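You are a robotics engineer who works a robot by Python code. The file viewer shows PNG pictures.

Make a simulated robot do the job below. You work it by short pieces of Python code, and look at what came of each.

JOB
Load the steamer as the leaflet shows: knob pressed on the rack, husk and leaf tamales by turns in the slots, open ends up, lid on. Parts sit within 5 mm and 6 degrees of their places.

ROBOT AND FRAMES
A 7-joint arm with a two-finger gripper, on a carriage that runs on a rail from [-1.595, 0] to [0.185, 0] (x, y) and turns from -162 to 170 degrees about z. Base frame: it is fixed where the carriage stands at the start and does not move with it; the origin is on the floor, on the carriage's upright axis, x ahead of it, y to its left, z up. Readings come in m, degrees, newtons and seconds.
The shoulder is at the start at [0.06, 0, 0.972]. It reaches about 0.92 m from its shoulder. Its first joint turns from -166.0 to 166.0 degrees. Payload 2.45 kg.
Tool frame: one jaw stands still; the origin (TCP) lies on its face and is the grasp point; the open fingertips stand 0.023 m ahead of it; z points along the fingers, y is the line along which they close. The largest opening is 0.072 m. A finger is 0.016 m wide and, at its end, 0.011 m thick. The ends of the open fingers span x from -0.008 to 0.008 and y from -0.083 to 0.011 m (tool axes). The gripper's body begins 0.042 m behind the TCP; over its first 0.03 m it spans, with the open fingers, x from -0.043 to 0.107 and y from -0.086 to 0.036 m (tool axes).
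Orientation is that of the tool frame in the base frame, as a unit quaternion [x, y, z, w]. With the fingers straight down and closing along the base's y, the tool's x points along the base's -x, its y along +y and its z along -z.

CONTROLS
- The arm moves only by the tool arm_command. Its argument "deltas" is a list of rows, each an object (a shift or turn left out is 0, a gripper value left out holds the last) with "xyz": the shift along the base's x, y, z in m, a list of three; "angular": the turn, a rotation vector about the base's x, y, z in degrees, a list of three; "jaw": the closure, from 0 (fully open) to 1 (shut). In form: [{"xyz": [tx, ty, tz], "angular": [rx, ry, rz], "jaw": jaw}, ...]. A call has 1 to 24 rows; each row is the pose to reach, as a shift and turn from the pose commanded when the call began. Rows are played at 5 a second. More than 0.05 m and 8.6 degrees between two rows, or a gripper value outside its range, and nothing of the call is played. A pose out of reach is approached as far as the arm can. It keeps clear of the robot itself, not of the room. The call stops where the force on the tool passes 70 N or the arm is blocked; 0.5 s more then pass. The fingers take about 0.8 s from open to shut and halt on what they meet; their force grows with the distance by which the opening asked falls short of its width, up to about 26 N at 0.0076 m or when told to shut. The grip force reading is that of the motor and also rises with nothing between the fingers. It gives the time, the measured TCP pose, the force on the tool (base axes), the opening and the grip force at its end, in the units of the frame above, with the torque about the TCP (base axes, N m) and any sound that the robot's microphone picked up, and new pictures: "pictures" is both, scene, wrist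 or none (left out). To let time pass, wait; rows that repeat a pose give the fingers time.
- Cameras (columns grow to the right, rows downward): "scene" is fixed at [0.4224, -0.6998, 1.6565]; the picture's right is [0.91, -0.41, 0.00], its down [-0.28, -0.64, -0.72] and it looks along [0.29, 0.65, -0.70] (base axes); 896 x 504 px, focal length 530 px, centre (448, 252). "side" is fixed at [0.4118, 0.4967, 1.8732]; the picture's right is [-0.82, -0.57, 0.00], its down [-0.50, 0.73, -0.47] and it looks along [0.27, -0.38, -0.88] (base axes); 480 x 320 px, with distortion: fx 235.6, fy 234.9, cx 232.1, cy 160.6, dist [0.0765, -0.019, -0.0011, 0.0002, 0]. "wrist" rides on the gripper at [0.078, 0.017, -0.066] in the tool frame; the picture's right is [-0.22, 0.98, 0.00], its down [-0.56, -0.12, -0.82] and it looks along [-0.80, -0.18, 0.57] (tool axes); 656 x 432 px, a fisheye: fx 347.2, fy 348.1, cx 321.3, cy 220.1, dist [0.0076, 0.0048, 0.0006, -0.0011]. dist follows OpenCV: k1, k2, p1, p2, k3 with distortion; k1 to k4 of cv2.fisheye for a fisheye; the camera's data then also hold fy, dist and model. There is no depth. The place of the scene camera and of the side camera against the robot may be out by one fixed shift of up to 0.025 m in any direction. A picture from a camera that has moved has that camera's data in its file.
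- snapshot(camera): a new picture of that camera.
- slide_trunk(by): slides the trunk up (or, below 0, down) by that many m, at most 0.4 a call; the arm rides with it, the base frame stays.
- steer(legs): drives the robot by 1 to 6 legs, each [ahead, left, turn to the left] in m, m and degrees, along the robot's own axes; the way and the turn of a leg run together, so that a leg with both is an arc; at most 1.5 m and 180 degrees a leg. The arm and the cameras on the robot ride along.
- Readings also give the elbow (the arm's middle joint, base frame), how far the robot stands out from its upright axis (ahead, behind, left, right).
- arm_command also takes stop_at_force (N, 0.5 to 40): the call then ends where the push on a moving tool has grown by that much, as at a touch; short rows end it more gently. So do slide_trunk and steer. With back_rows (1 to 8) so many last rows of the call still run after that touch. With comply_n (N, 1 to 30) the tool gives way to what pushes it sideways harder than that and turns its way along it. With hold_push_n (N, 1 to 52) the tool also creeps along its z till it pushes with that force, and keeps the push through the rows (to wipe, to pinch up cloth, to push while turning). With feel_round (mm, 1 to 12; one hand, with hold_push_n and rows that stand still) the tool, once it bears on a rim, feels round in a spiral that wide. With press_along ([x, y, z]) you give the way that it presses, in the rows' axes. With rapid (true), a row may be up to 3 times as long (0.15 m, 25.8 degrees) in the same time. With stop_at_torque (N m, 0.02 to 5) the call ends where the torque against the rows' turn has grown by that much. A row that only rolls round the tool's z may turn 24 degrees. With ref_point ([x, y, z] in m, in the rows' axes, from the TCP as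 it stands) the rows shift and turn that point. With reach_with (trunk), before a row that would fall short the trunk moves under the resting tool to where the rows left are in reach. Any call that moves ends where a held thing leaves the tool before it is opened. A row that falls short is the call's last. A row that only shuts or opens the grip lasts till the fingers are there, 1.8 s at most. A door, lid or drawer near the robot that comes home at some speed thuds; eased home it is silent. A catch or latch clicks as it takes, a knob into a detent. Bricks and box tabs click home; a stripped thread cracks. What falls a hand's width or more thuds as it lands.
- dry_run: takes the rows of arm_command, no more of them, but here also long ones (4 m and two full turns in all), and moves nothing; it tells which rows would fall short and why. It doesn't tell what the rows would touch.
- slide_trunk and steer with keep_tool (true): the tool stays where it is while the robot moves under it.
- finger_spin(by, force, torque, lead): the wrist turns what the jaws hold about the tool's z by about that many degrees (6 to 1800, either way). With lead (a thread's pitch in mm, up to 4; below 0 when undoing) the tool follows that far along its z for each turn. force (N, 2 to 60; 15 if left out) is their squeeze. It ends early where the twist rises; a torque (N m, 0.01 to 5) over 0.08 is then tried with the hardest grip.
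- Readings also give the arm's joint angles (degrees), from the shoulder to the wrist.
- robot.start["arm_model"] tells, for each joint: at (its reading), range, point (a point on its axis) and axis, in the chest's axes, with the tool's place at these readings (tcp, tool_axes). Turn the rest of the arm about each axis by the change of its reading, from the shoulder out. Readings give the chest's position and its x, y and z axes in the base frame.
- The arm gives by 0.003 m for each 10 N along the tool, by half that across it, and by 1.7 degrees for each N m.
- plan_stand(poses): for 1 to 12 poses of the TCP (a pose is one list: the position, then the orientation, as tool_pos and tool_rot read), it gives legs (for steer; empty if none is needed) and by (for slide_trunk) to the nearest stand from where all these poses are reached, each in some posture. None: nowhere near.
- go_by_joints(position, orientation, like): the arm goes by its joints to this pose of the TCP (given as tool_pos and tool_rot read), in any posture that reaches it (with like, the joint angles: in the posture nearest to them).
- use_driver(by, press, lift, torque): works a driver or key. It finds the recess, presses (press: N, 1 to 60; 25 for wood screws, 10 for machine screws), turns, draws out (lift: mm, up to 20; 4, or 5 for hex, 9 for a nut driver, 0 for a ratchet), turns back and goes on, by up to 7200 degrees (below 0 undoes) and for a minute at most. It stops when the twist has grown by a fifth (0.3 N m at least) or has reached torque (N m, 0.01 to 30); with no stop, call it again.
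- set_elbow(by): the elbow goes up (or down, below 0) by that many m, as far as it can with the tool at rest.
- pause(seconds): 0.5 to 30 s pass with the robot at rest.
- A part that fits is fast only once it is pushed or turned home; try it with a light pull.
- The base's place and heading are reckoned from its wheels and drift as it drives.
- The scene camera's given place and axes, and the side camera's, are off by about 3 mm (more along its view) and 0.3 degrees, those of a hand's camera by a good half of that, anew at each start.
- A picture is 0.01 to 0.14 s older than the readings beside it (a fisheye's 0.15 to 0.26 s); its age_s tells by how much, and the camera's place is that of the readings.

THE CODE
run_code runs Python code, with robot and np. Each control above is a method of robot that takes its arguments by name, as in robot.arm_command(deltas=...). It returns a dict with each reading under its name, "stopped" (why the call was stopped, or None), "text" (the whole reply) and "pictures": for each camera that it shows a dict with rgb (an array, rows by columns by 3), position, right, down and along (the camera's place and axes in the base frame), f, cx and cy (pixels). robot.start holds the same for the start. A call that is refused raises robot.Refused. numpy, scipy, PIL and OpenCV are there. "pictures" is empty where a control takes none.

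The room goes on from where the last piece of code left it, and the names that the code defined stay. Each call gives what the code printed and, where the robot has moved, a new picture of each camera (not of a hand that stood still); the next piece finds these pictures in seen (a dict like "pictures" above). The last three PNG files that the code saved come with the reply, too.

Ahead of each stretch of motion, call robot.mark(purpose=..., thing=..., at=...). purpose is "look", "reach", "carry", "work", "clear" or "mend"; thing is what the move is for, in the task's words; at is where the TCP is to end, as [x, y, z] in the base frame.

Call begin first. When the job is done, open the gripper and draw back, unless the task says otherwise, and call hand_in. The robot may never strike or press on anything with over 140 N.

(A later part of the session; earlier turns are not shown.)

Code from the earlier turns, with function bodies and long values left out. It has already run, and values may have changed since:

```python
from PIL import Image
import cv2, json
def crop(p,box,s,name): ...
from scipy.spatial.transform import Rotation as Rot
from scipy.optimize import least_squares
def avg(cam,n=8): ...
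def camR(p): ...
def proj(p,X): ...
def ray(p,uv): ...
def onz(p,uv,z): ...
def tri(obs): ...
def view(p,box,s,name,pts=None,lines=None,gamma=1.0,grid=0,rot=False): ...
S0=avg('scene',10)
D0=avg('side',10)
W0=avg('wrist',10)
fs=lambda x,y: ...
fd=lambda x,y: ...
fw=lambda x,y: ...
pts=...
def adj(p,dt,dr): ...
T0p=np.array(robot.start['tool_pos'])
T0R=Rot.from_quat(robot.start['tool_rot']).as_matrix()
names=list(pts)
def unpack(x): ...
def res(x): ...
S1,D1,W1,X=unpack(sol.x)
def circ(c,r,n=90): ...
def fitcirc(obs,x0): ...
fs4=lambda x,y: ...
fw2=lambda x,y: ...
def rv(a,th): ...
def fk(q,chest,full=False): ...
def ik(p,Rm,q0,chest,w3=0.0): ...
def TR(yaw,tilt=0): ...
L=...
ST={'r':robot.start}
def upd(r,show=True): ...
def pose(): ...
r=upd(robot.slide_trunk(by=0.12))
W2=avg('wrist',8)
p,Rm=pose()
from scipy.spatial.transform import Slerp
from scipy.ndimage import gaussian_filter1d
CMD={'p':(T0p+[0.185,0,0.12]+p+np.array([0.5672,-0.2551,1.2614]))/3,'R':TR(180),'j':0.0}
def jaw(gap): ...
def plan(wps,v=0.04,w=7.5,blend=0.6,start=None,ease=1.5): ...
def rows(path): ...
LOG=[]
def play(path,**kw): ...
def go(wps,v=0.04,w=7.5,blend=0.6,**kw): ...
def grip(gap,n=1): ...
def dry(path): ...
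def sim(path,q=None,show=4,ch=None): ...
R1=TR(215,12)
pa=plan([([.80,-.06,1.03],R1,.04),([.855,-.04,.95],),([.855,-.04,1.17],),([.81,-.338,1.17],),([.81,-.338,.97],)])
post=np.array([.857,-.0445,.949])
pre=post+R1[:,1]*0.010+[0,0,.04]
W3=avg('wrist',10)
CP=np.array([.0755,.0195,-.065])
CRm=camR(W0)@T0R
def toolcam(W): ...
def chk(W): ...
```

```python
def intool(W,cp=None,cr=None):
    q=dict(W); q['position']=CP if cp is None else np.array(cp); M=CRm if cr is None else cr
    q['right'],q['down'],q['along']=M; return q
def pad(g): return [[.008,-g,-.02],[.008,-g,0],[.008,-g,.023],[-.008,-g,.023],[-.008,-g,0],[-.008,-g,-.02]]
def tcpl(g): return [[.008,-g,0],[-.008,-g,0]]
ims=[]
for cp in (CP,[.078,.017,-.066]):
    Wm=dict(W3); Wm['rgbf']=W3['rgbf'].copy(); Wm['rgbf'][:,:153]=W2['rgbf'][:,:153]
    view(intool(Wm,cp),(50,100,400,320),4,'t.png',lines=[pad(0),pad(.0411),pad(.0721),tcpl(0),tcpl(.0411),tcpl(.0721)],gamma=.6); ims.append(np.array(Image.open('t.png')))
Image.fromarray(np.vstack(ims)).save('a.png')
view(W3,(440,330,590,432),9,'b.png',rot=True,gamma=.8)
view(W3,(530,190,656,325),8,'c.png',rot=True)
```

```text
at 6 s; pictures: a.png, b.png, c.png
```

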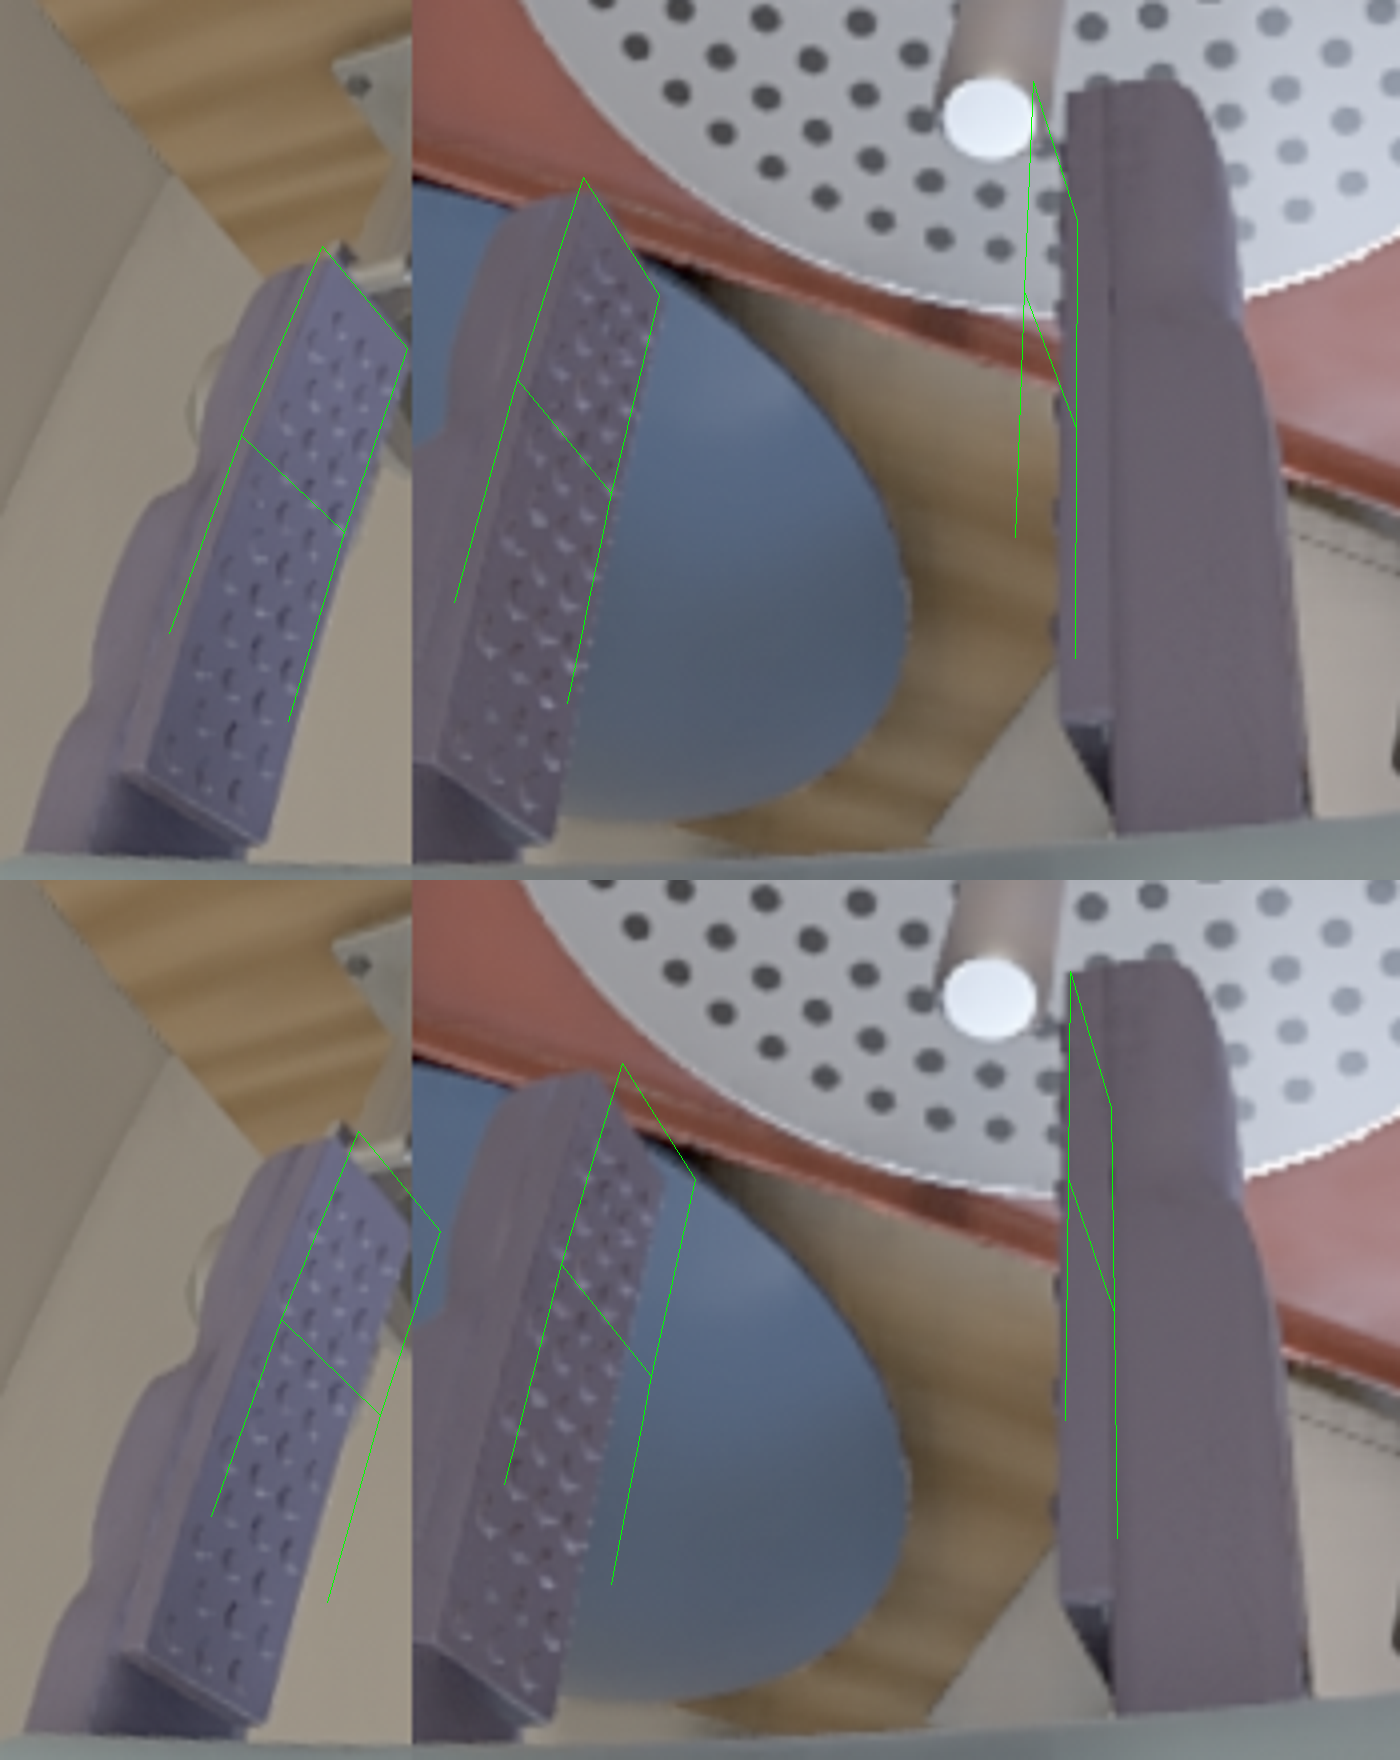

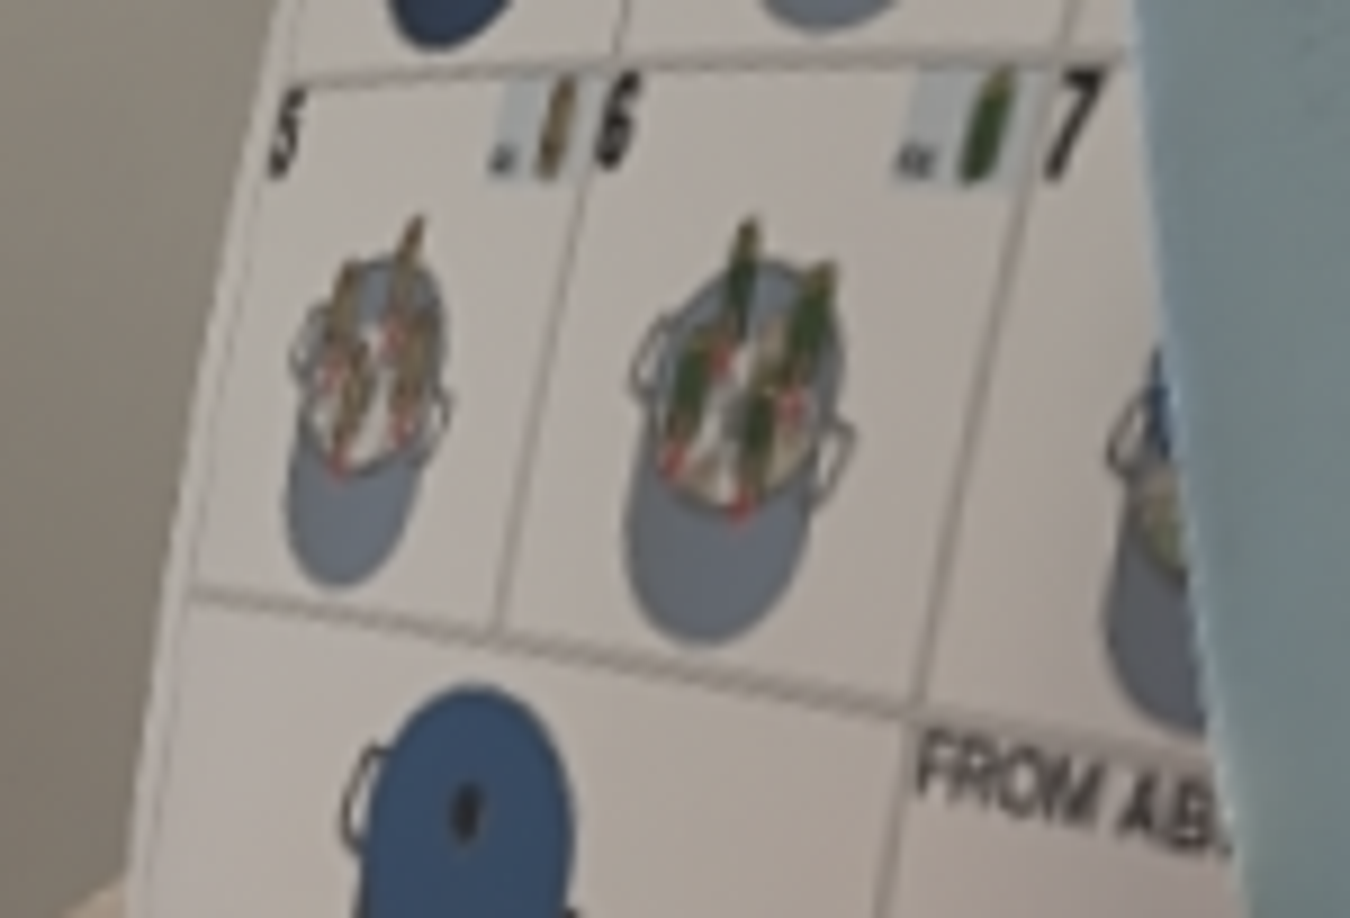

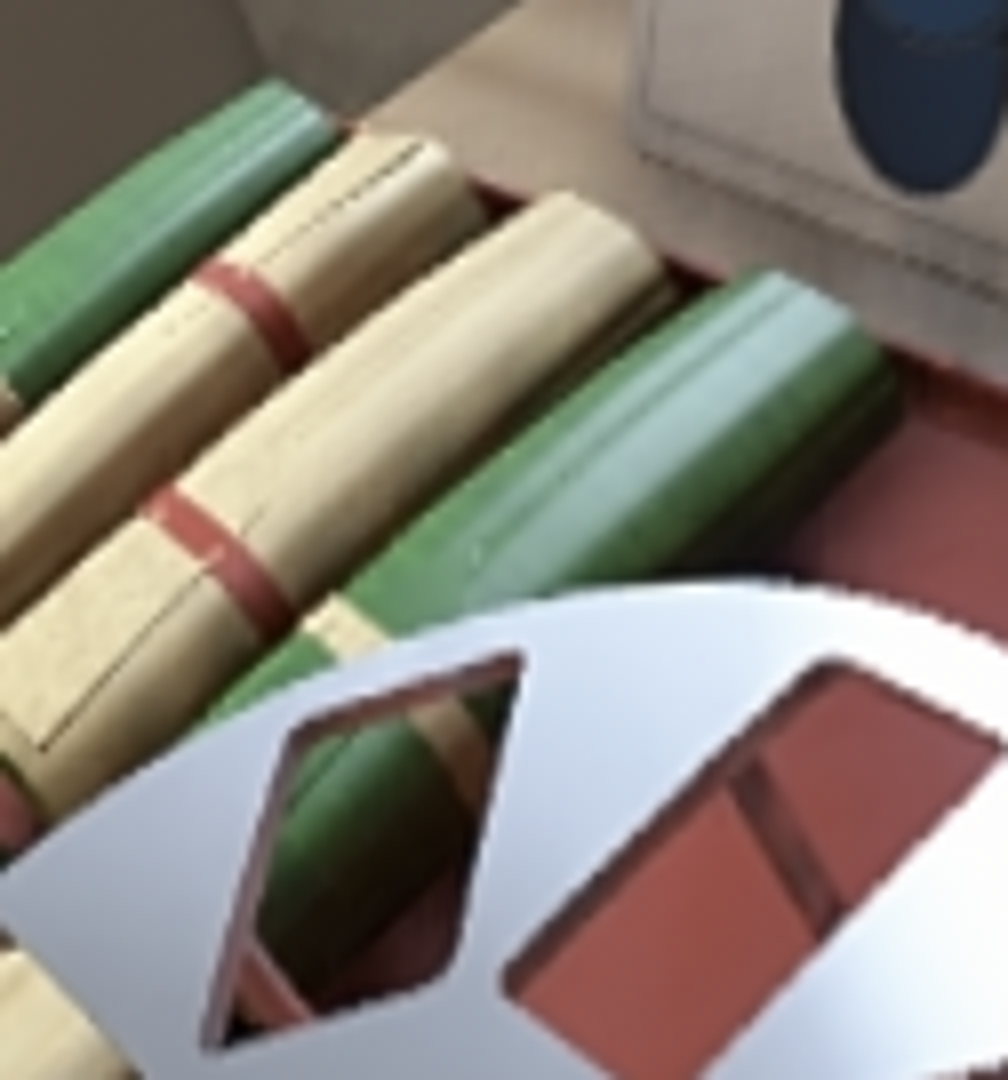

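```python
from scipy.ndimage import map_coordinates
def edgepts(W,curve,normal_to,half=5,sign=0,chan=None,mask=None):
    """search for strongest edge along image normals of projected 3D curve; normal_to: 3D curve slightly outside"""
    uv=proj(W,curve); n=proj(W,normal_to)-uv
    tg=np.gradient(uv,axis=0); nn=np.c_[tg[:,1],-tg[:,0]]; nn/=np.linalg.norm(nn,axis=1,keepdims=True); nn*=np.sign((nn*n).sum(1))[:,None]
    img=W['rgbf'] if 'rgbf' in W else W['rgb'].astype(float)
    g=img@np.array(chan if chan is not None else [.33,.34,.33]); s=np.arange(-half,half+.01,.1); out=[];st=[]
    H,Wd=g.shape
    for a,b in zip(uv,nn):
        if not(half<a[0]<Wd-half-1 and half<a[1]<H-half-1): continue
        if mask is not None and not mask(a): continue
        pr=map_coordinates(g,[a[1]+s*b[1],a[0]+s*b[0]],order=1); d=gaussian_filter1d(pr,5,order=1)*10
        d=np.abs(d) if sign==0 else d*sign; i=np.argmax(d)
        if 3<i<len(s)-4 and d[i]>3: out.append(a+s[i]*b)
    return np.array(out)
def handmask(gap):
    def m(a):
        u,v=a
        if v>298 and u<470: return False
        if 308<u<385 and v>113: return False
        c=np.interp(gap,[0,.041,.072],[300,195,130])-(v-150)*np.interp(gap,[0,.041,.072],[.05,.27,.33])
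        if abs(u-c)<42 and v>np.interp(gap,[0,.041,.072],[113,140,157]): return False
        return True
    return m
def blob(W,uv,r,thr):
    g=W['rgbf'].mean(2); u,v=int(uv[0]),int(uv[1]); sub=g[v-r:v+r+1,u-r:u+r+1]; m=(sub>thr) if thr>0 else (sub<-thr)
    n,lab=cv2.connectedComponents(m.astype(np.uint8)); yy,xx=np.nonzero(lab==lab[r,r]); return (xx.mean()+u-r,yy.mean()+v-r)
f2=lambda x,y:(180+x/3-.5,y/3-.5); f3=lambda x,y:(x/2-.5,y/2-.5)
VIEWS={'S':S0,'D':D0,'W0':W0,'W2':W2,'W3':W3}
OBS=[]
for k in names:
    if k in('traycorner',): continue
    for vn,uv in zip(('S','D','W0'),pts[k]): OBS.append((k,vn,uv,1.5 if k in('lidknob','leafTR') else .5))
OBS+=[('posttop','W2',f2(946,408),.5),('postbase','W2',f2(876,271),.6),('hubtop','W2',f2(1294,257),.5),('knobtop','W2',f2(1033,31),.5),('leafknob','W2',f2(1125,472),.5),('lidknob','W2',f2(760,600),1.5),('leafTR','W2',f2(1038,857),1.5),
('posttop','W3',blob(W3,(297,129),16,200),.4),('leafknob','W3',f3(864,585),.5),('postbase','W3',f3(629,97),1.)]
PTS={k:x for k,x in zip(names,X) if k!='traycorner'}
CIR={'plate':np.array([.857,-.044,.827,.114]),'rack':np.array([.787,.176,.892,.114]),'rimin':np.array([.811,-.341,1.02,.1184])}
COBS=[]
def cams(x):
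    out={}; i=21
    out['S']=adj(S0,x[:3]+x[3:6],x[6:9]); out['D']=adj(D0,x[:3]+x[9:12],x[12:15])
    for k,W in VIEWS.items():
        if k[0]=='W':
            Rt=toolcam(W)[1]; out[k]=adj(W,Rt@x[15:18]+x[i:i+3],Rt@x[18:21]+x[i+3:i+6]); i+=6
    return out,i
def BA():
    global BAx,CAM
    nw=sum(k[0]=='W' for k in VIEWS); pk=list(PTS); ck=list(CIR)
    sg=np.r_[[.02]*3,[.002]*3,[.004]*3,[.002]*3,[.004]*3,[.0012]*3,[.003]*3,np.concatenate([[.002 if k=='W0' else .0006]*3+[.002]*3 for k in VIEWS if k[0]=='W'])]
    x0=np.r_[np.zeros(21+6*nw),np.array([PTS[k] for k in pk]).ravel(),np.array([CIR[k] for k in ck]).ravel()]; x0[2]=-.02
    def un(x):
        C,i=cams(x); return C,dict(zip(pk,x[i:i+3*len(pk)].reshape(-1,3))),dict(zip(ck,x[i+3*len(pk):].reshape(-1,4))),i
    def rs(x):
        C,Pp,Cc,i=un(x); r=[x[:i]/sg,(x[i:]-x0[i:])/.1]
        for k,vn,uv,s in OBS: r.append((proj(C[vn],Pp[k])-uv)/s)
        for k,vn,uv,s in COBS:
            c=Cc[k]; Q=onz(C[vn],uv,c[2]); d=Q[:,:2]-c[:2]; e=np.linalg.norm(d,axis=1)-c[3]
            r.append(e/np.linalg.norm(Q-C[vn]['position'],axis=1)*C[vn]['f']/s*np.sqrt(6/len(uv)))
        return np.concatenate(r)
    s=least_squares(rs,x0,loss='soft_l1',x_scale=.001); BAx=s.x; CAM,Pp,Cc,i=un(s.x); PTS.update(Pp); CIR.update(Cc)
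    print('cost',s.cost); print((s.x[:i].reshape(-1,3)*1000).round(1).tolist())
    for k in pk: print(k,PTS[k])
    for k in ck: print(k,CIR[k])
BA()
def addcirc(k,vn,sign=0,chan=None,mask=None,half=3,s=.5):
    c=CIR[k]; e=edgepts(CAM[vn],circ(c[:3],c[3],120),circ(c[:3],c[3]+.002,120),half,sign,chan,mask)
    d=np.linalg.norm(onz(CAM[vn],e,c[2])[:,:2]-c[:2],axis=1)-c[3]; e=e[np.abs(d-np.median(d))<.0035]
    COBS.append((k,vn,e,s)); print(k,vn,len(e),np.median(d),d.std())
for vn,g in(('S',None),('W0',.072),('W2',.072),('W3',.041)):
    for k in('plate','rack'): addcirc(k,vn,-1,[0,.5,.5],handmask(g) if g else None)
for vn,g in(('S',None),('W0',.072),('W2',.072)): addcirc('rimin',vn,1,[.6,.4,0],handmask(g) if g else None)
BA()
LL=lambda:[circ(c[:3],c[3]) for c in CIR.values()]
view(CAM['W2'],(180,20,420,240),5,'a.png',lines=LL(),gamma=.6)
view(CAM['S'],(490,245,690,410),6,'b.png',lines=LL(),gamma=.6)
```

```text
cost 5.652636143695968
[[-0.4, -6.4, -24.4], [0.2, 0.1, -0.5], [-1.1, 2.3, -4.1], [-0.2, -0.2, 0.3], [-2.0, 0.0, -0.6], [0.1, -0.1, -0.1], [-0.3, -0.5, -1.6], [-0.0, -0.9, -0.4], [-0.4, -0.3, -0.1], [-0.1, 0.1, 0.0], [0.4, 0.1, 0.1], [0.1, 0.0, 0.0], [0.2, 0.2, 0.6]]
posttop [ 0.8577 -0.0445  0.9472]
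postbase [ 0.857  -0.0455  0.8258]
hubtop [0.7874 0.175  0.9226]
knobtop [0.6951 0.0262 0.8478]
leafBR [0.9921 0.0467 0.8259]
leafknob [1.0174 0.1547 0.8636]
leafTR [1.1433 0.0422 1.0837]
lidknob [ 1.1046 -0.1212  0.8715]
plate [ 0.857 -0.044  0.827  0.114]
rack [0.787 0.176 0.892 0.114]
rimin [ 0.811  -0.341   1.02    0.1184]
plate S 82 -0.000317003232802357 0.0016378720932060367
rack S 70 -0.000432943800876516 0.0036321424433358378
plate W0 113 0.0004705154965082142 0.002157585196515229
rack W0 58 -0.0007992543561445922 0.004301195230860043
plate W2 118 0.0005487129693436676 0.0013178361187726616
rack W2 82 -0.0016408036596773506 0.0032451693601117937
plate W3 60 0.00021594146451355684 0.0010020147812420264
rack W3 56 -0.0002942891651642604 0.0021028279324309383
rimin S 94 -0.0007751637549979415 0.0025993867509273814
rimin W0 17 0.0017414479261586707 0.002466691933370653
rimin W2 58 0.0013600877513014267 0.002545041024767408
cost 38.72627001212503
[[-0.7, -3.0, -22.0], [0.3, 0.5, -0.3], [-5.4, 3.0, -5.0], [-0.3, -0.5, 0.2], [-3.8, 1.0, -1.3], [-0.1, 0.0, -0.1], [1.9, 0.7, -1.4], [0.4, -0.5, 0.4], [-0.7, -0.1, -0.2], [-0.0, 0.1, 0.3], [1.0, -0.3, 0.4], [0.0, -0.0, -0.3], [-1.3, 0.1, 0.6]]
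posttop [ 0.8576 -0.0448  0.947 ]
postbase [ 0.8569 -0.0461  0.8256]
hubtop [0.7875 0.1747 0.9217]
knobtop [0.6948 0.0255 0.8477]
leafBR [0.992  0.046  0.8251]
leafknob [1.0176 0.1544 0.8623]
leafTR [1.1434 0.0422 1.0829]
lidknob [ 1.1043 -0.1217  0.8712]
plate [ 0.8578 -0.046   0.8252  0.1145]
rack [0.7868 0.1738 0.89   0.1127]
rimin [ 0.8091 -0.343   1.0205  0.1177]
at 6 s; pictures: a.png, b.png
```

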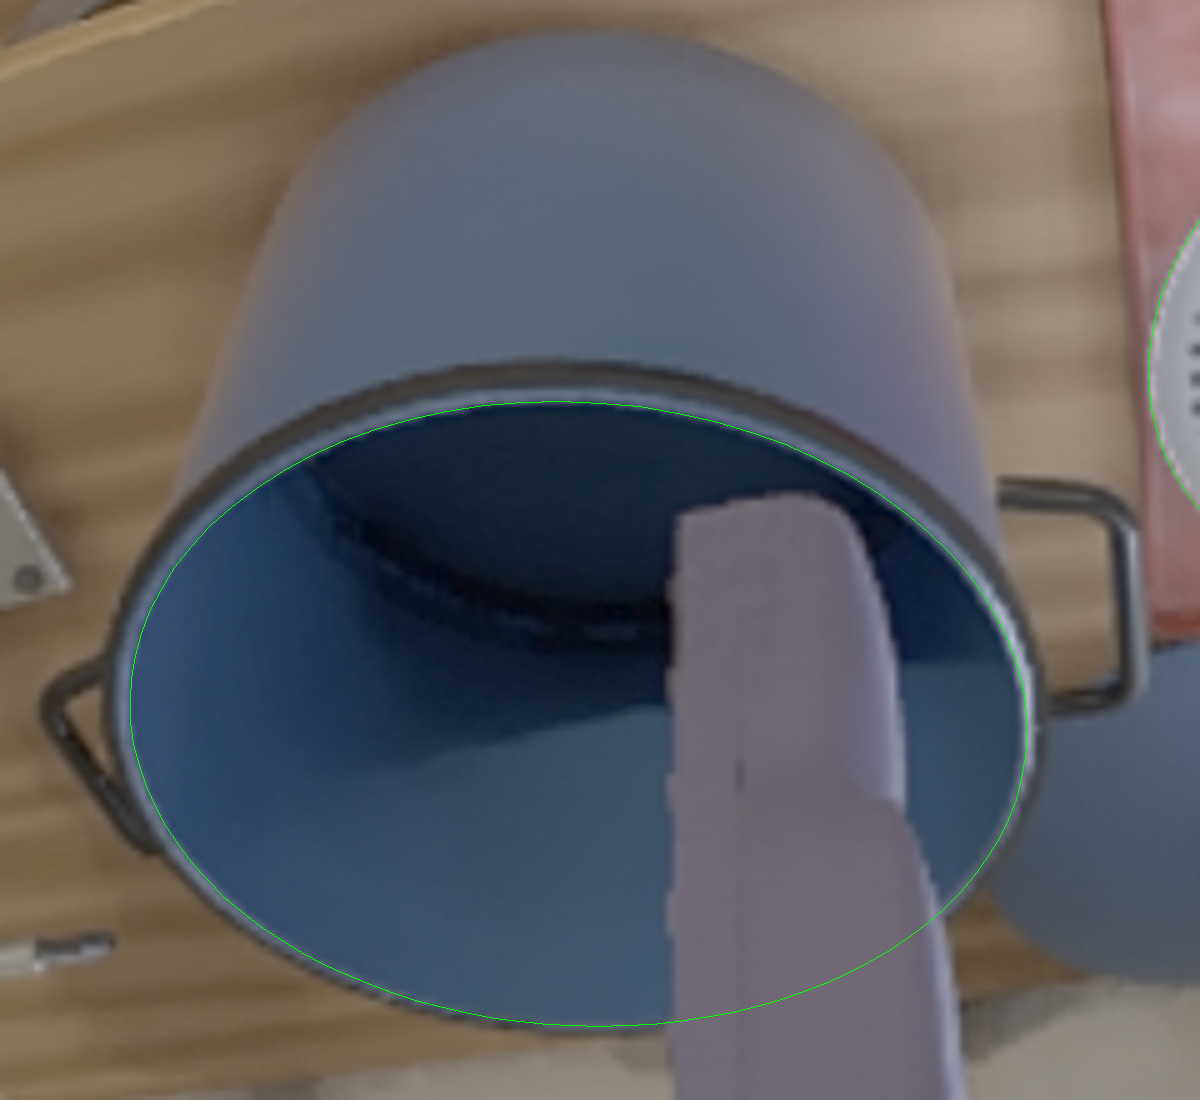

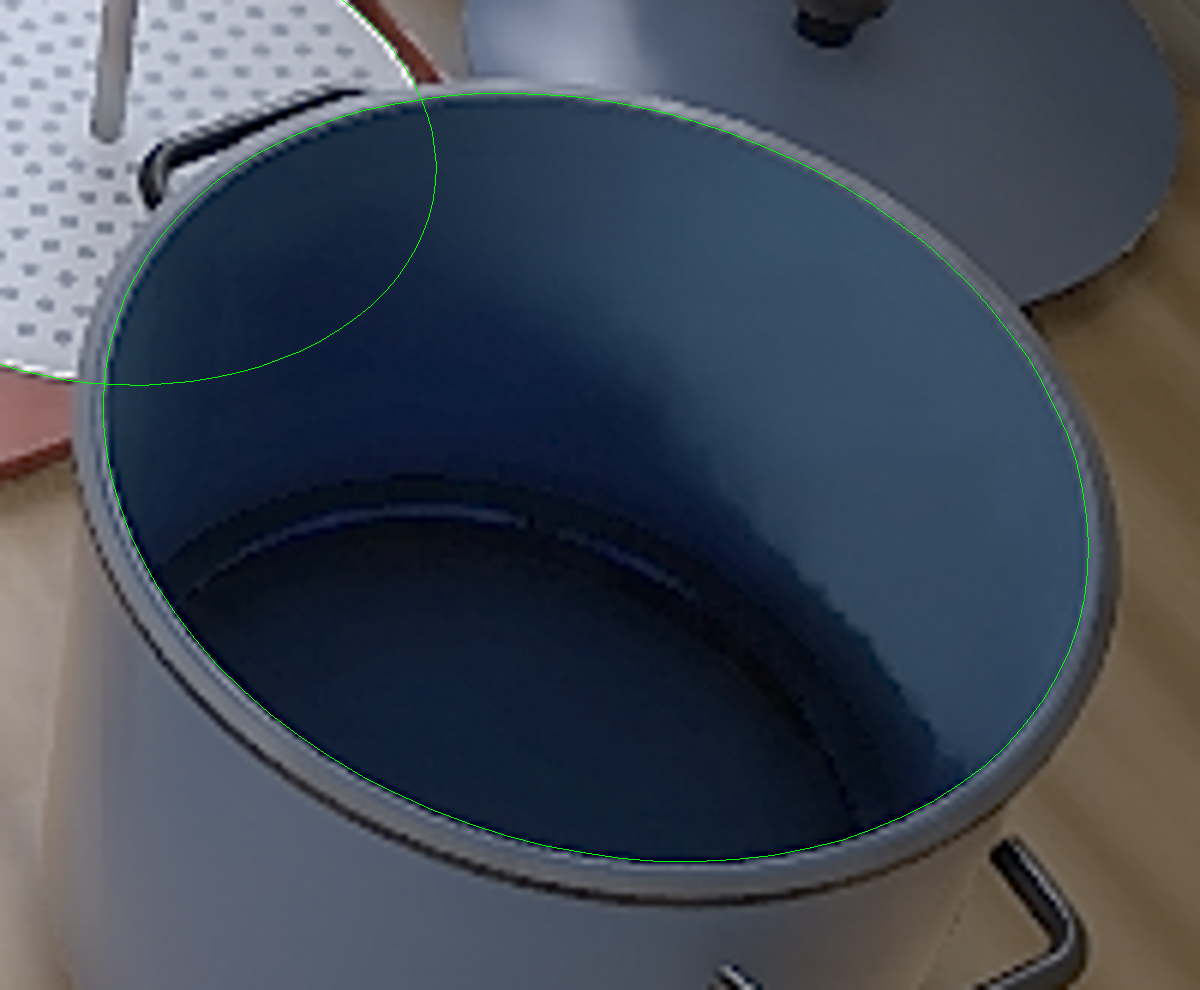

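```python
post=np.array([.8575,-.0436,.946])
gp=post+[0,0,-.015]-R1[:,2]*.008+R1[:,1]*.0048
go([(gp+[0,0,.012]+R1[:,1]*.002,R1,.03),(gp,R1,.022)],v=.025)
grip(0)
W4=avg('wrist',6); chk(W4)
view(intool(W4),(220,30,420,320),4,'a.png',lines=[pad(0),tcpl(0)],gamma=.7,grid=20)
```

```text
t 7.6 p [ 0.8553 -0.0384  0.9382] z [-0.174 -0.122 -0.977] x [-0.798 -0.564  0.213] F [0.1, 0.3, 0.6] T [0.01, -0.01, -0.01] gap 0.0226 0.1 q [-5.4, 58.1, -13.8, 69.1, -16.2, 74.7, -61.5] chest [0.181, -0.0008, 1.0914]  
   >> joints allow a turn about the tool's z of: [320.0, -130.0]
   err mm [-0.8  0.3 -0.6] deg [-0.12  0.24  0.23]
t 8.4 p [ 0.8546 -0.0382  0.938 ] z [-0.174 -0.122 -0.977] x [-0.798 -0.564  0.213] F [-0.8, -0.2, -0.8] T [-0.05, -0.02, 0.01] gap 0.0112 25.9 q [-5.5, 58.0, -13.8, 69.5, -16.1, 74.4, -61.3] chest [0.181, -0.0009, 1.0914]  
   >> mean force: [0.07, -0.23, 0.08]
   >> joints allow a turn about the tool's z of: [320.0, -130.0]
   err mm [-1.5  0.5 -0.8] deg [-0.12  0.24  0.23]
cam-derived err [-0.4 -1.  -1. ] [-0.17  0.24  0.17]
at 8 s; pictures: scene, wrist, side, a.png
```

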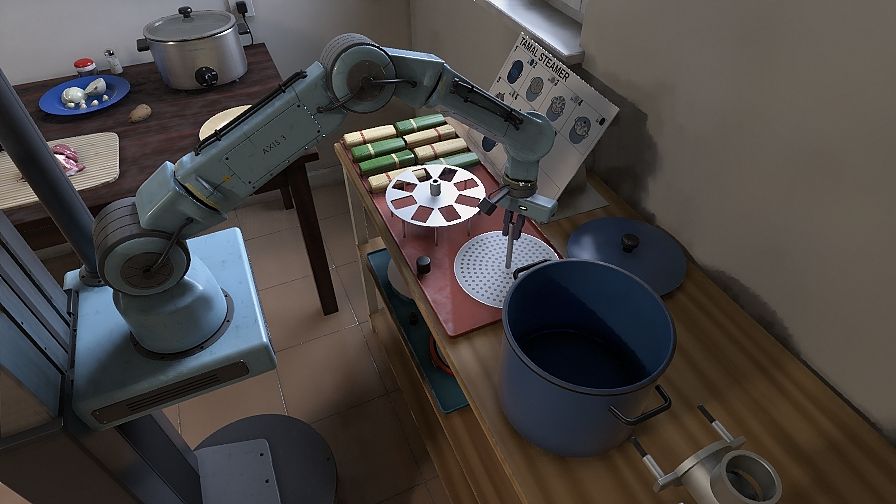

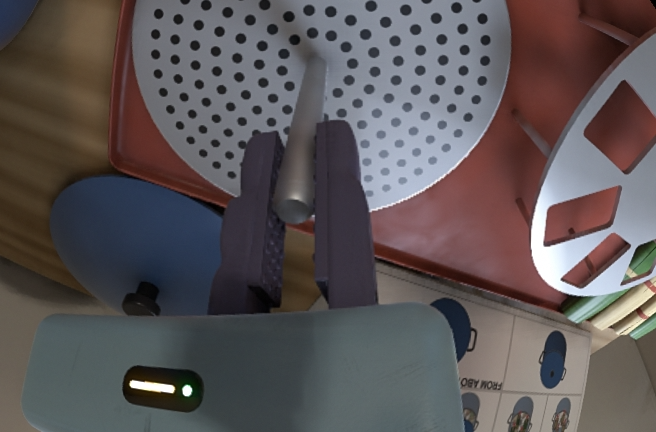

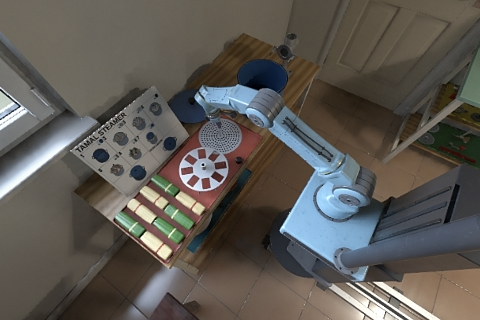

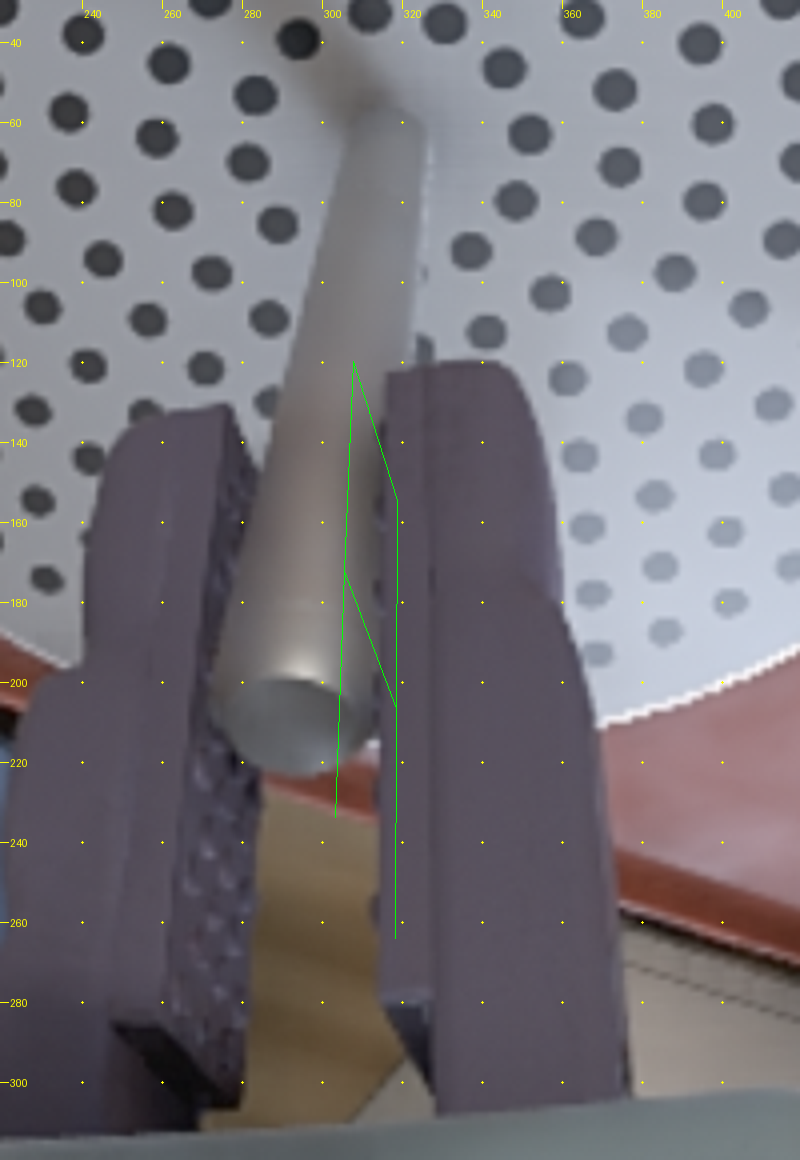

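```python
off=gp-post   # TCP from post top
potc=np.array([.8097,-.3418])
tgt=np.r_[potc+off[:2],gp[2]+(1.028-.824)]
robot.mark(purpose='carry',thing='steamer plate',at=[float(tgt[0]),float(tgt[1]),0.968])
go([(gp+[0,0,.02],),(gp+[.003,-.012,.055],),(gp+[0,-.012,.19],),(gp+[-.005,-.05,.235],),(tgt+[0,.02,.03],),(tgt,)],v=.035,blend=.5)
W5=avg('wrist',8); chk(W5); S5=avg('scene',3); D5=avg('side',3)
def re(W,k): q=dict(CAM[k]); q['rgbf']=W['rgbf']; return q
view(W5,(0,0,656,330),2,'a.png',lines=LL()[2:],gamma=.7)
view(re(S5,'S'),(490,200,690,410),6,'b.png',lines=LL()[2:],gamma=.7)
```

```text
t 12.3 p [ 0.8066 -0.3365  1.142 ] z [-0.175 -0.12  -0.977] x [-0.798 -0.564  0.212] F [0.1, 0.0, -1.6] T [-0.01, -0.01, 0.02] gap 0.0112 26.2 q [22.9, 54.1, -15.5, 40.2, -35.1, 111.7, -104.3] chest [0.1812, -0.0011, 1.0914]  
   >> joints allow a turn about the tool's z of: [330.0, -70.0]
   err mm [-1.7  0.4 -0.8] deg [-0.01  0.28  0.21]
cam-derived err [-0.7 -2.2 -1.8] [-0.04  0.32  0.24]
at 12 s; pictures: scene, wrist, side, a.png, b.png
```

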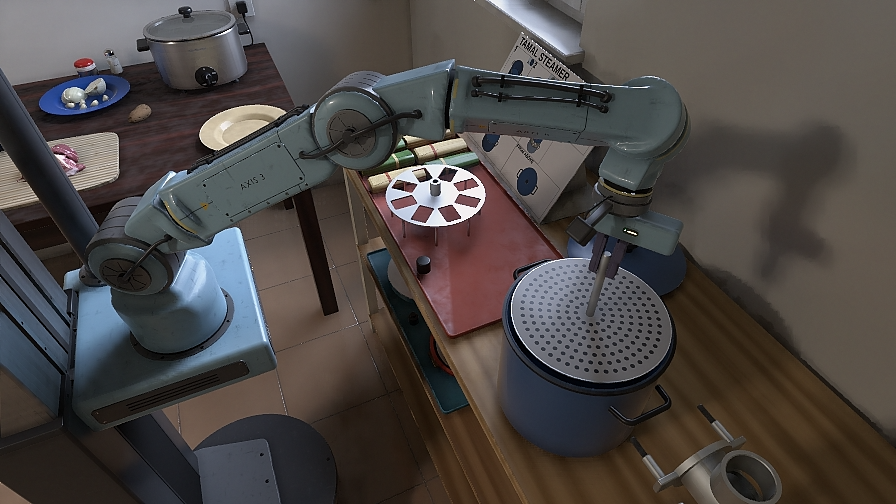

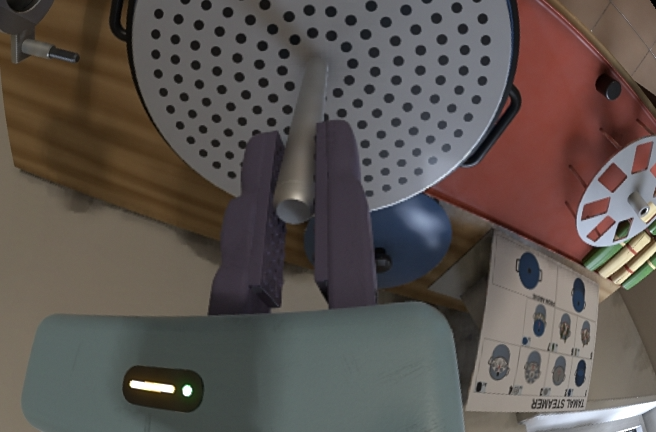

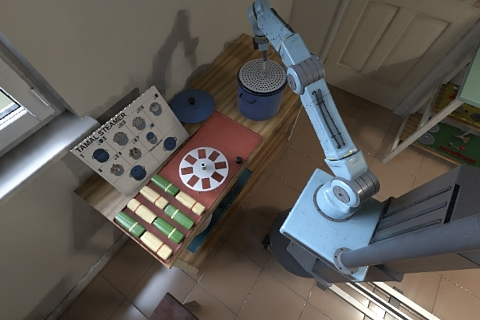

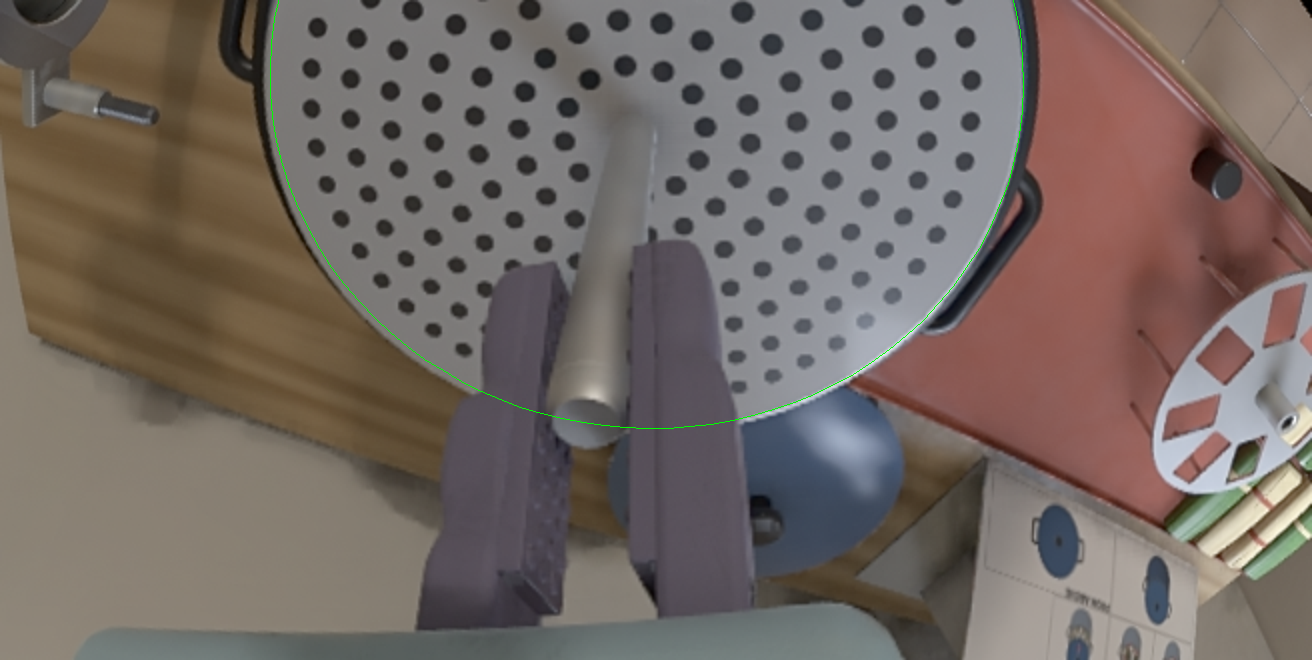

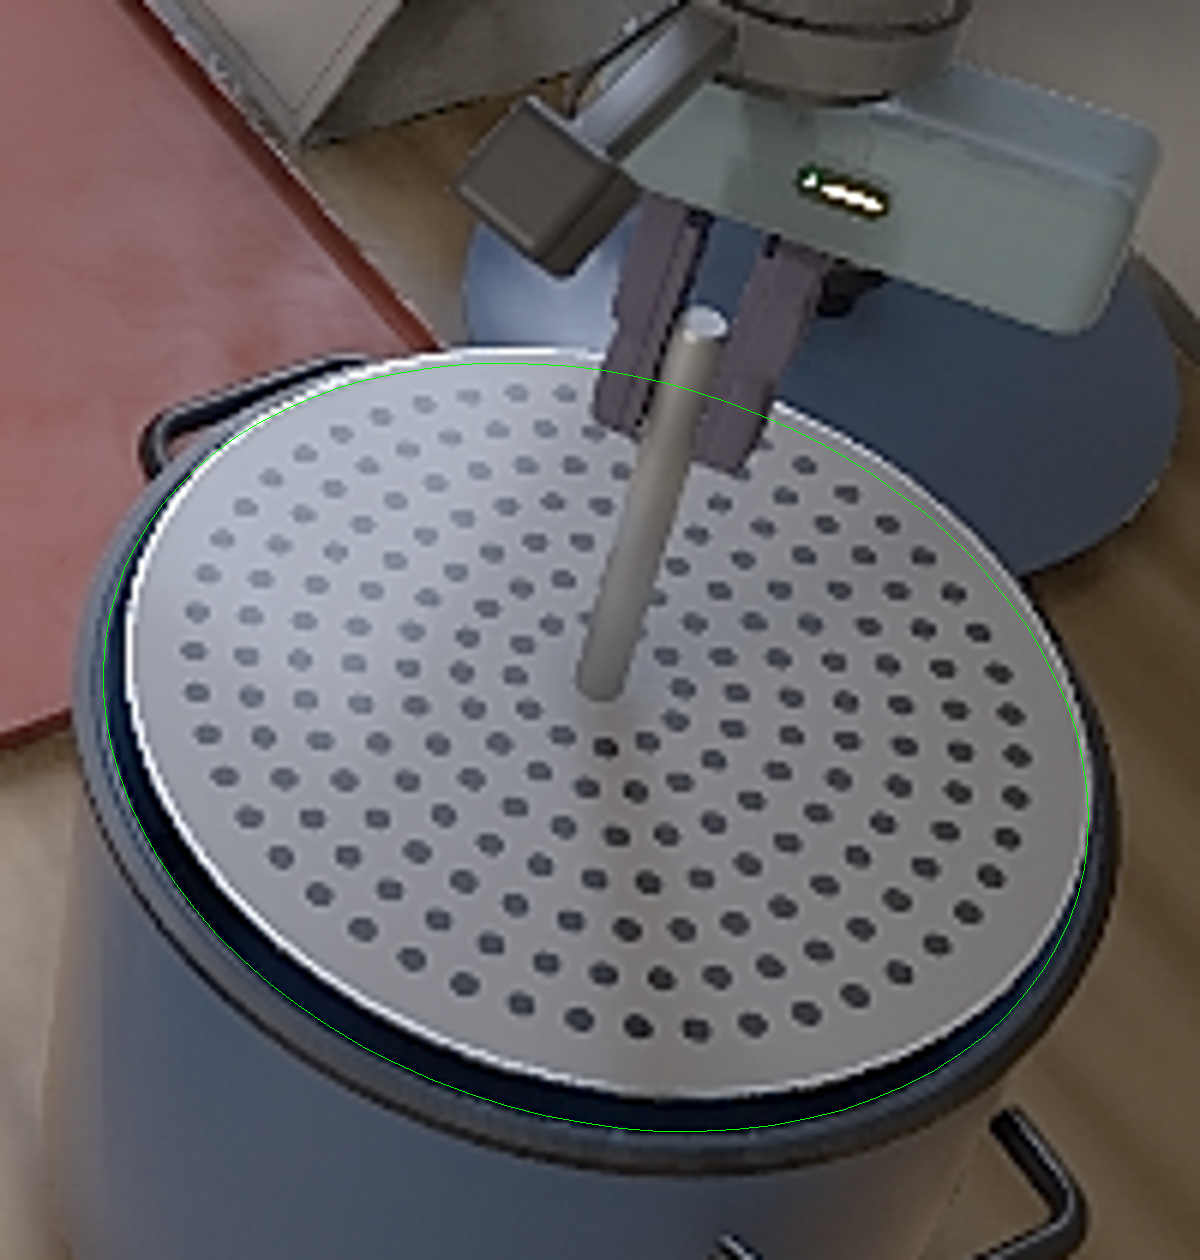

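```python
def fitc(W,c,r,sign=-1,chan=None,mask=None,half=3,fixr=False):
    c=np.array(c,float)
    for it in range(2):
        e=edgepts(W,circ(c,r,160),circ(c,r*1.02,160),half,sign,chan,mask); Q=onz(W,e,c[2])[:,:2]
        s=least_squares(lambda x:np.r_[(np.linalg.norm(Q-x[:2],axis=1)-x[2])*2000,(x[2]-r)*(1e6 if fixr else 0)],[c[0],c[1],r],loss='cauchy'); c[:2]=s.x[:2]; r=s.x[2]
    return c,r,len(e),np.median(np.abs(s.fun))/2
c,r_,n,md=fitc(re(S5,'S'),[.809,-.343,1.028],.1145); print(c,r_,n,md,CIR['rimin'])
d=CIR['rimin'][:2]-c[:2]; print(d,d@R1[:2,1],d@R1[:2,0])
if np.linalg.norm(d)<.004:
    h=np.array([np.cos(np.radians(215)),np.sin(np.radians(215)),0])
    t2=tgt+R1[:,1]*.0009+h*(d@h[:2])*.7
    r=go([(t2+[0,0,-.002],),(t2+[0,0,-.016],)],v=.01,stop_at_force=4)
    if not r['stopped']:
        go([(np.r_[t2[:2],.985],)],v=.025)
        r=go([(np.r_[t2[:2],.955],)],v=.003,stop_at_force=3)
```

```text
[ 0.8112 -0.3426  1.028 ] 0.11498057378162299 154 0.1910771518547627 [ 0.8091 -0.343   1.0205  0.1177]
[-0.0022 -0.0004] 0.0009432793314381575 0.0019322285370798151
t 13.5 p [ 0.8057 -0.3373  1.1266] z [-0.175 -0.12  -0.977] x [-0.798 -0.564  0.212] F [0.4, 0.0, -2.1] T [0.01, -0.02, -0.01] gap 0.0112 25.9 q [22.8, 53.8, -14.9, 43.6, -33.4, 107.4, -101.7] chest [0.1812, -0.001, 1.0914]  
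   >> joints allow a turn about the tool's z of: [340.0, -80.0]
   err mm [-1.  -0.3 -0.2] deg [-0.01  0.28  0.21]
t 15.6 p [ 0.8047 -0.3371  0.9841] z [-0.174 -0.122 -0.977] x [-0.798 -0.564  0.213] F [-0.4, -0.2, -1.4] T [0.02, -0.01, 0.01] gap 0.0112 25.7 q [21.9, 59.0, -14.1, 57.9, -22.3, 81.9, -89.0] chest [0.1811, -0.0009, 1.0915]  
   >> joints allow a turn about the tool's z of: [340.0, -100.0]
   err mm [-2.  -0.1 -0.9] deg [-0.12  0.24  0.23]
t 17.6 p [ 0.8046 -0.3374  0.9703] z [-0.175 -0.12  -0.977] x [-0.798 -0.564  0.212] F [0.4, -0.1, -1.7] T [0.01, 0.01, 0.02] gap 0.0112 25.8 q [21.9, 60.1, -13.9, 58.3, -21.7, 80.2, -88.0] chest [0.1811, -0.001, 1.0915] STOP stopped in row 8: the force on the tool changed by as much as was asked; the commanded pose now lies on the row's line, as far along as the tool got
   >> joints allow a turn about the tool's z of: [340.0, -100.0]
   >> stopped in row 8: the force on the tool changed by as much as was asked; the commanded pose now lies on the row's line, as far along as the tool got
at 18 s; pictures: scene, wrist, side
```

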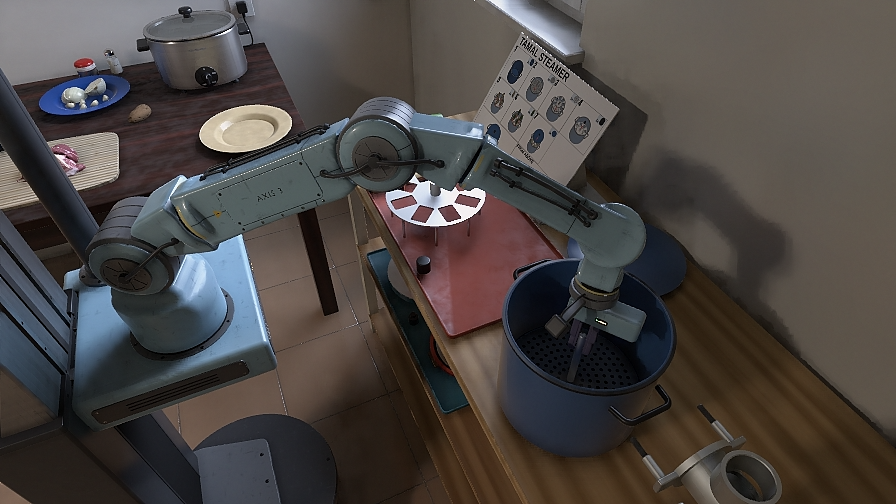

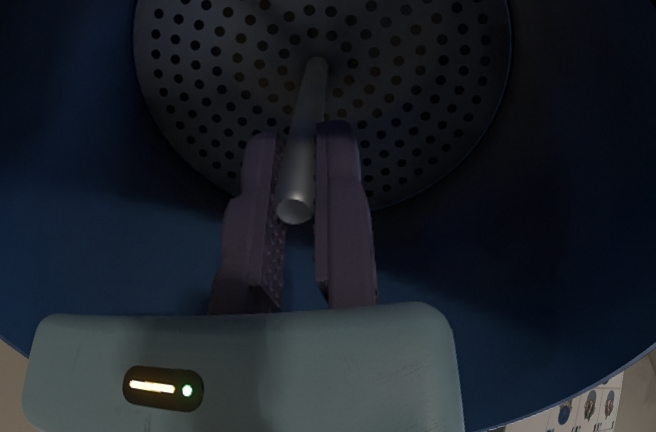

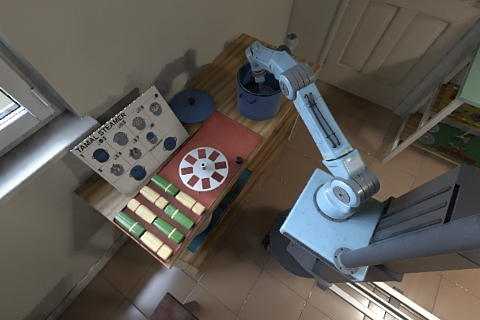

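```python
BIAS=np.array([-.0014,.0002,-.0005])
CMD['p']=np.r_[t2[:2],0.9703-BIAS[2]]; CMD['R']=R1
import re as _re
def play(path,**kw):
    n=int(np.ceil(len(path)/24)); m=int(np.ceil(len(path)/n))
    for i in range(0,len(path),m):
        ch=path[i:i+m]; r=upd(robot.arm_command(deltas=rows(ch),**kw))
        if r['stopped']:
            p,Rm=pose(); p=p-BIAS
            if "row's line" in r['stopped']:
                Q=[(CMD['p'],CMD['R'],CMD['j'])]+ch; best=None
                for a,b in zip(Q[:-1],Q[1:]):
                    d=b[0]-a[0]; t=np.clip((p-a[0])@d/max(d@d,1e-12),0,1); c=a[0]+t*d; e=np.linalg.norm(c-p)
                    if best is None or e<best[0]: best=(e,c,Slerp([0,1],Rot.from_matrix([a[1],b[1]]))(t).as_matrix(),b[2])
                CMD['p'],CMD['R'],CMD['j']=best[1:]
            else: CMD['p'],CMD['R']=p,Rm
            return r
        CMD['p'],CMD['R'],CMD['j']=ch[-1]
        p,Rm=pose(); e=p-CMD['p']; er=np.degrees(Rot.from_matrix(Rm@CMD['R'].T).as_rotvec()); LOG.append((CMD['p'].copy(),e,er))
        print('   err mm',(e*1000).round(1),'deg',er.round(2))
        if np.linalg.norm(e)>.012 or np.linalg.norm(er)>4: raise RuntimeError('fell short')
    return r
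W6=avg('wrist',10); chk(W6); C6=dict(CMD)
robot.mark(purpose='clear',thing='steamer plate',at=[.803,-.333,1.02])
p0=CMD['p'].copy()
play([(p0+[0,0,-.0004],R1,1.0),(p0+[0,0,-.0004],R1,jaw(.025))])
postP=p0-off+[0,0,-.0004]
go([(p0+R1[:,1]*.004+[0,0,.004],R1,.03),(postP+R1[:,1]*.010+[0,0,.04],R1,.04)],v=.02,blend=.3)
W7=avg('wrist',12); chk(W7); C7=dict(CMD); S7=avg('scene',3)
view(W7,(150,0,500,220),4,'a.png',gamma=.5,grid=20)
```

```text
cam-derived err [-1.  -2.5  0.1] [-0.09  0.29  0.21]
t 18.3 p [ 0.8051 -0.3382  0.9705] z [-0.174 -0.122 -0.977] x [-0.798 -0.564  0.213] F [-0.2, -0.6, -0.4] T [0.03, -0.02, 0.01] gap 0.0254 0.0 q [21.9, 60.3, -13.9, 57.9, -21.8, 80.4, -88.0] chest [0.181, -0.0009, 1.0915]  
   >> joints allow a turn about the tool's z of: [340.0, -100.0]
   err mm [-1.6 -1.2  0.1] deg [-0.12  0.24  0.23]
t 19.5 p [ 0.8017 -0.3338  1.0177] z [-0.174 -0.122 -0.977] x [-0.798 -0.564  0.213] F [0.2, -1.1, 0.2] T [0.0, -0.03, 0.0] gap 0.0389 0.0 q [21.6, 56.3, -14.3, 57.9, -23.9, 85.4, -90.4] chest [0.181, -0.0009, 1.0915]  
   >> joints allow a turn about the tool's z of: [340.0, -90.0]
   err mm [-0.6 -0.1  0.1] deg [-0.12  0.24  0.23]
cam-derived err [ 1.1 -1.9  1.7] [-0.06  0.25  0.19]
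at 20 s; pictures: scene, wrist, side, a.png
```

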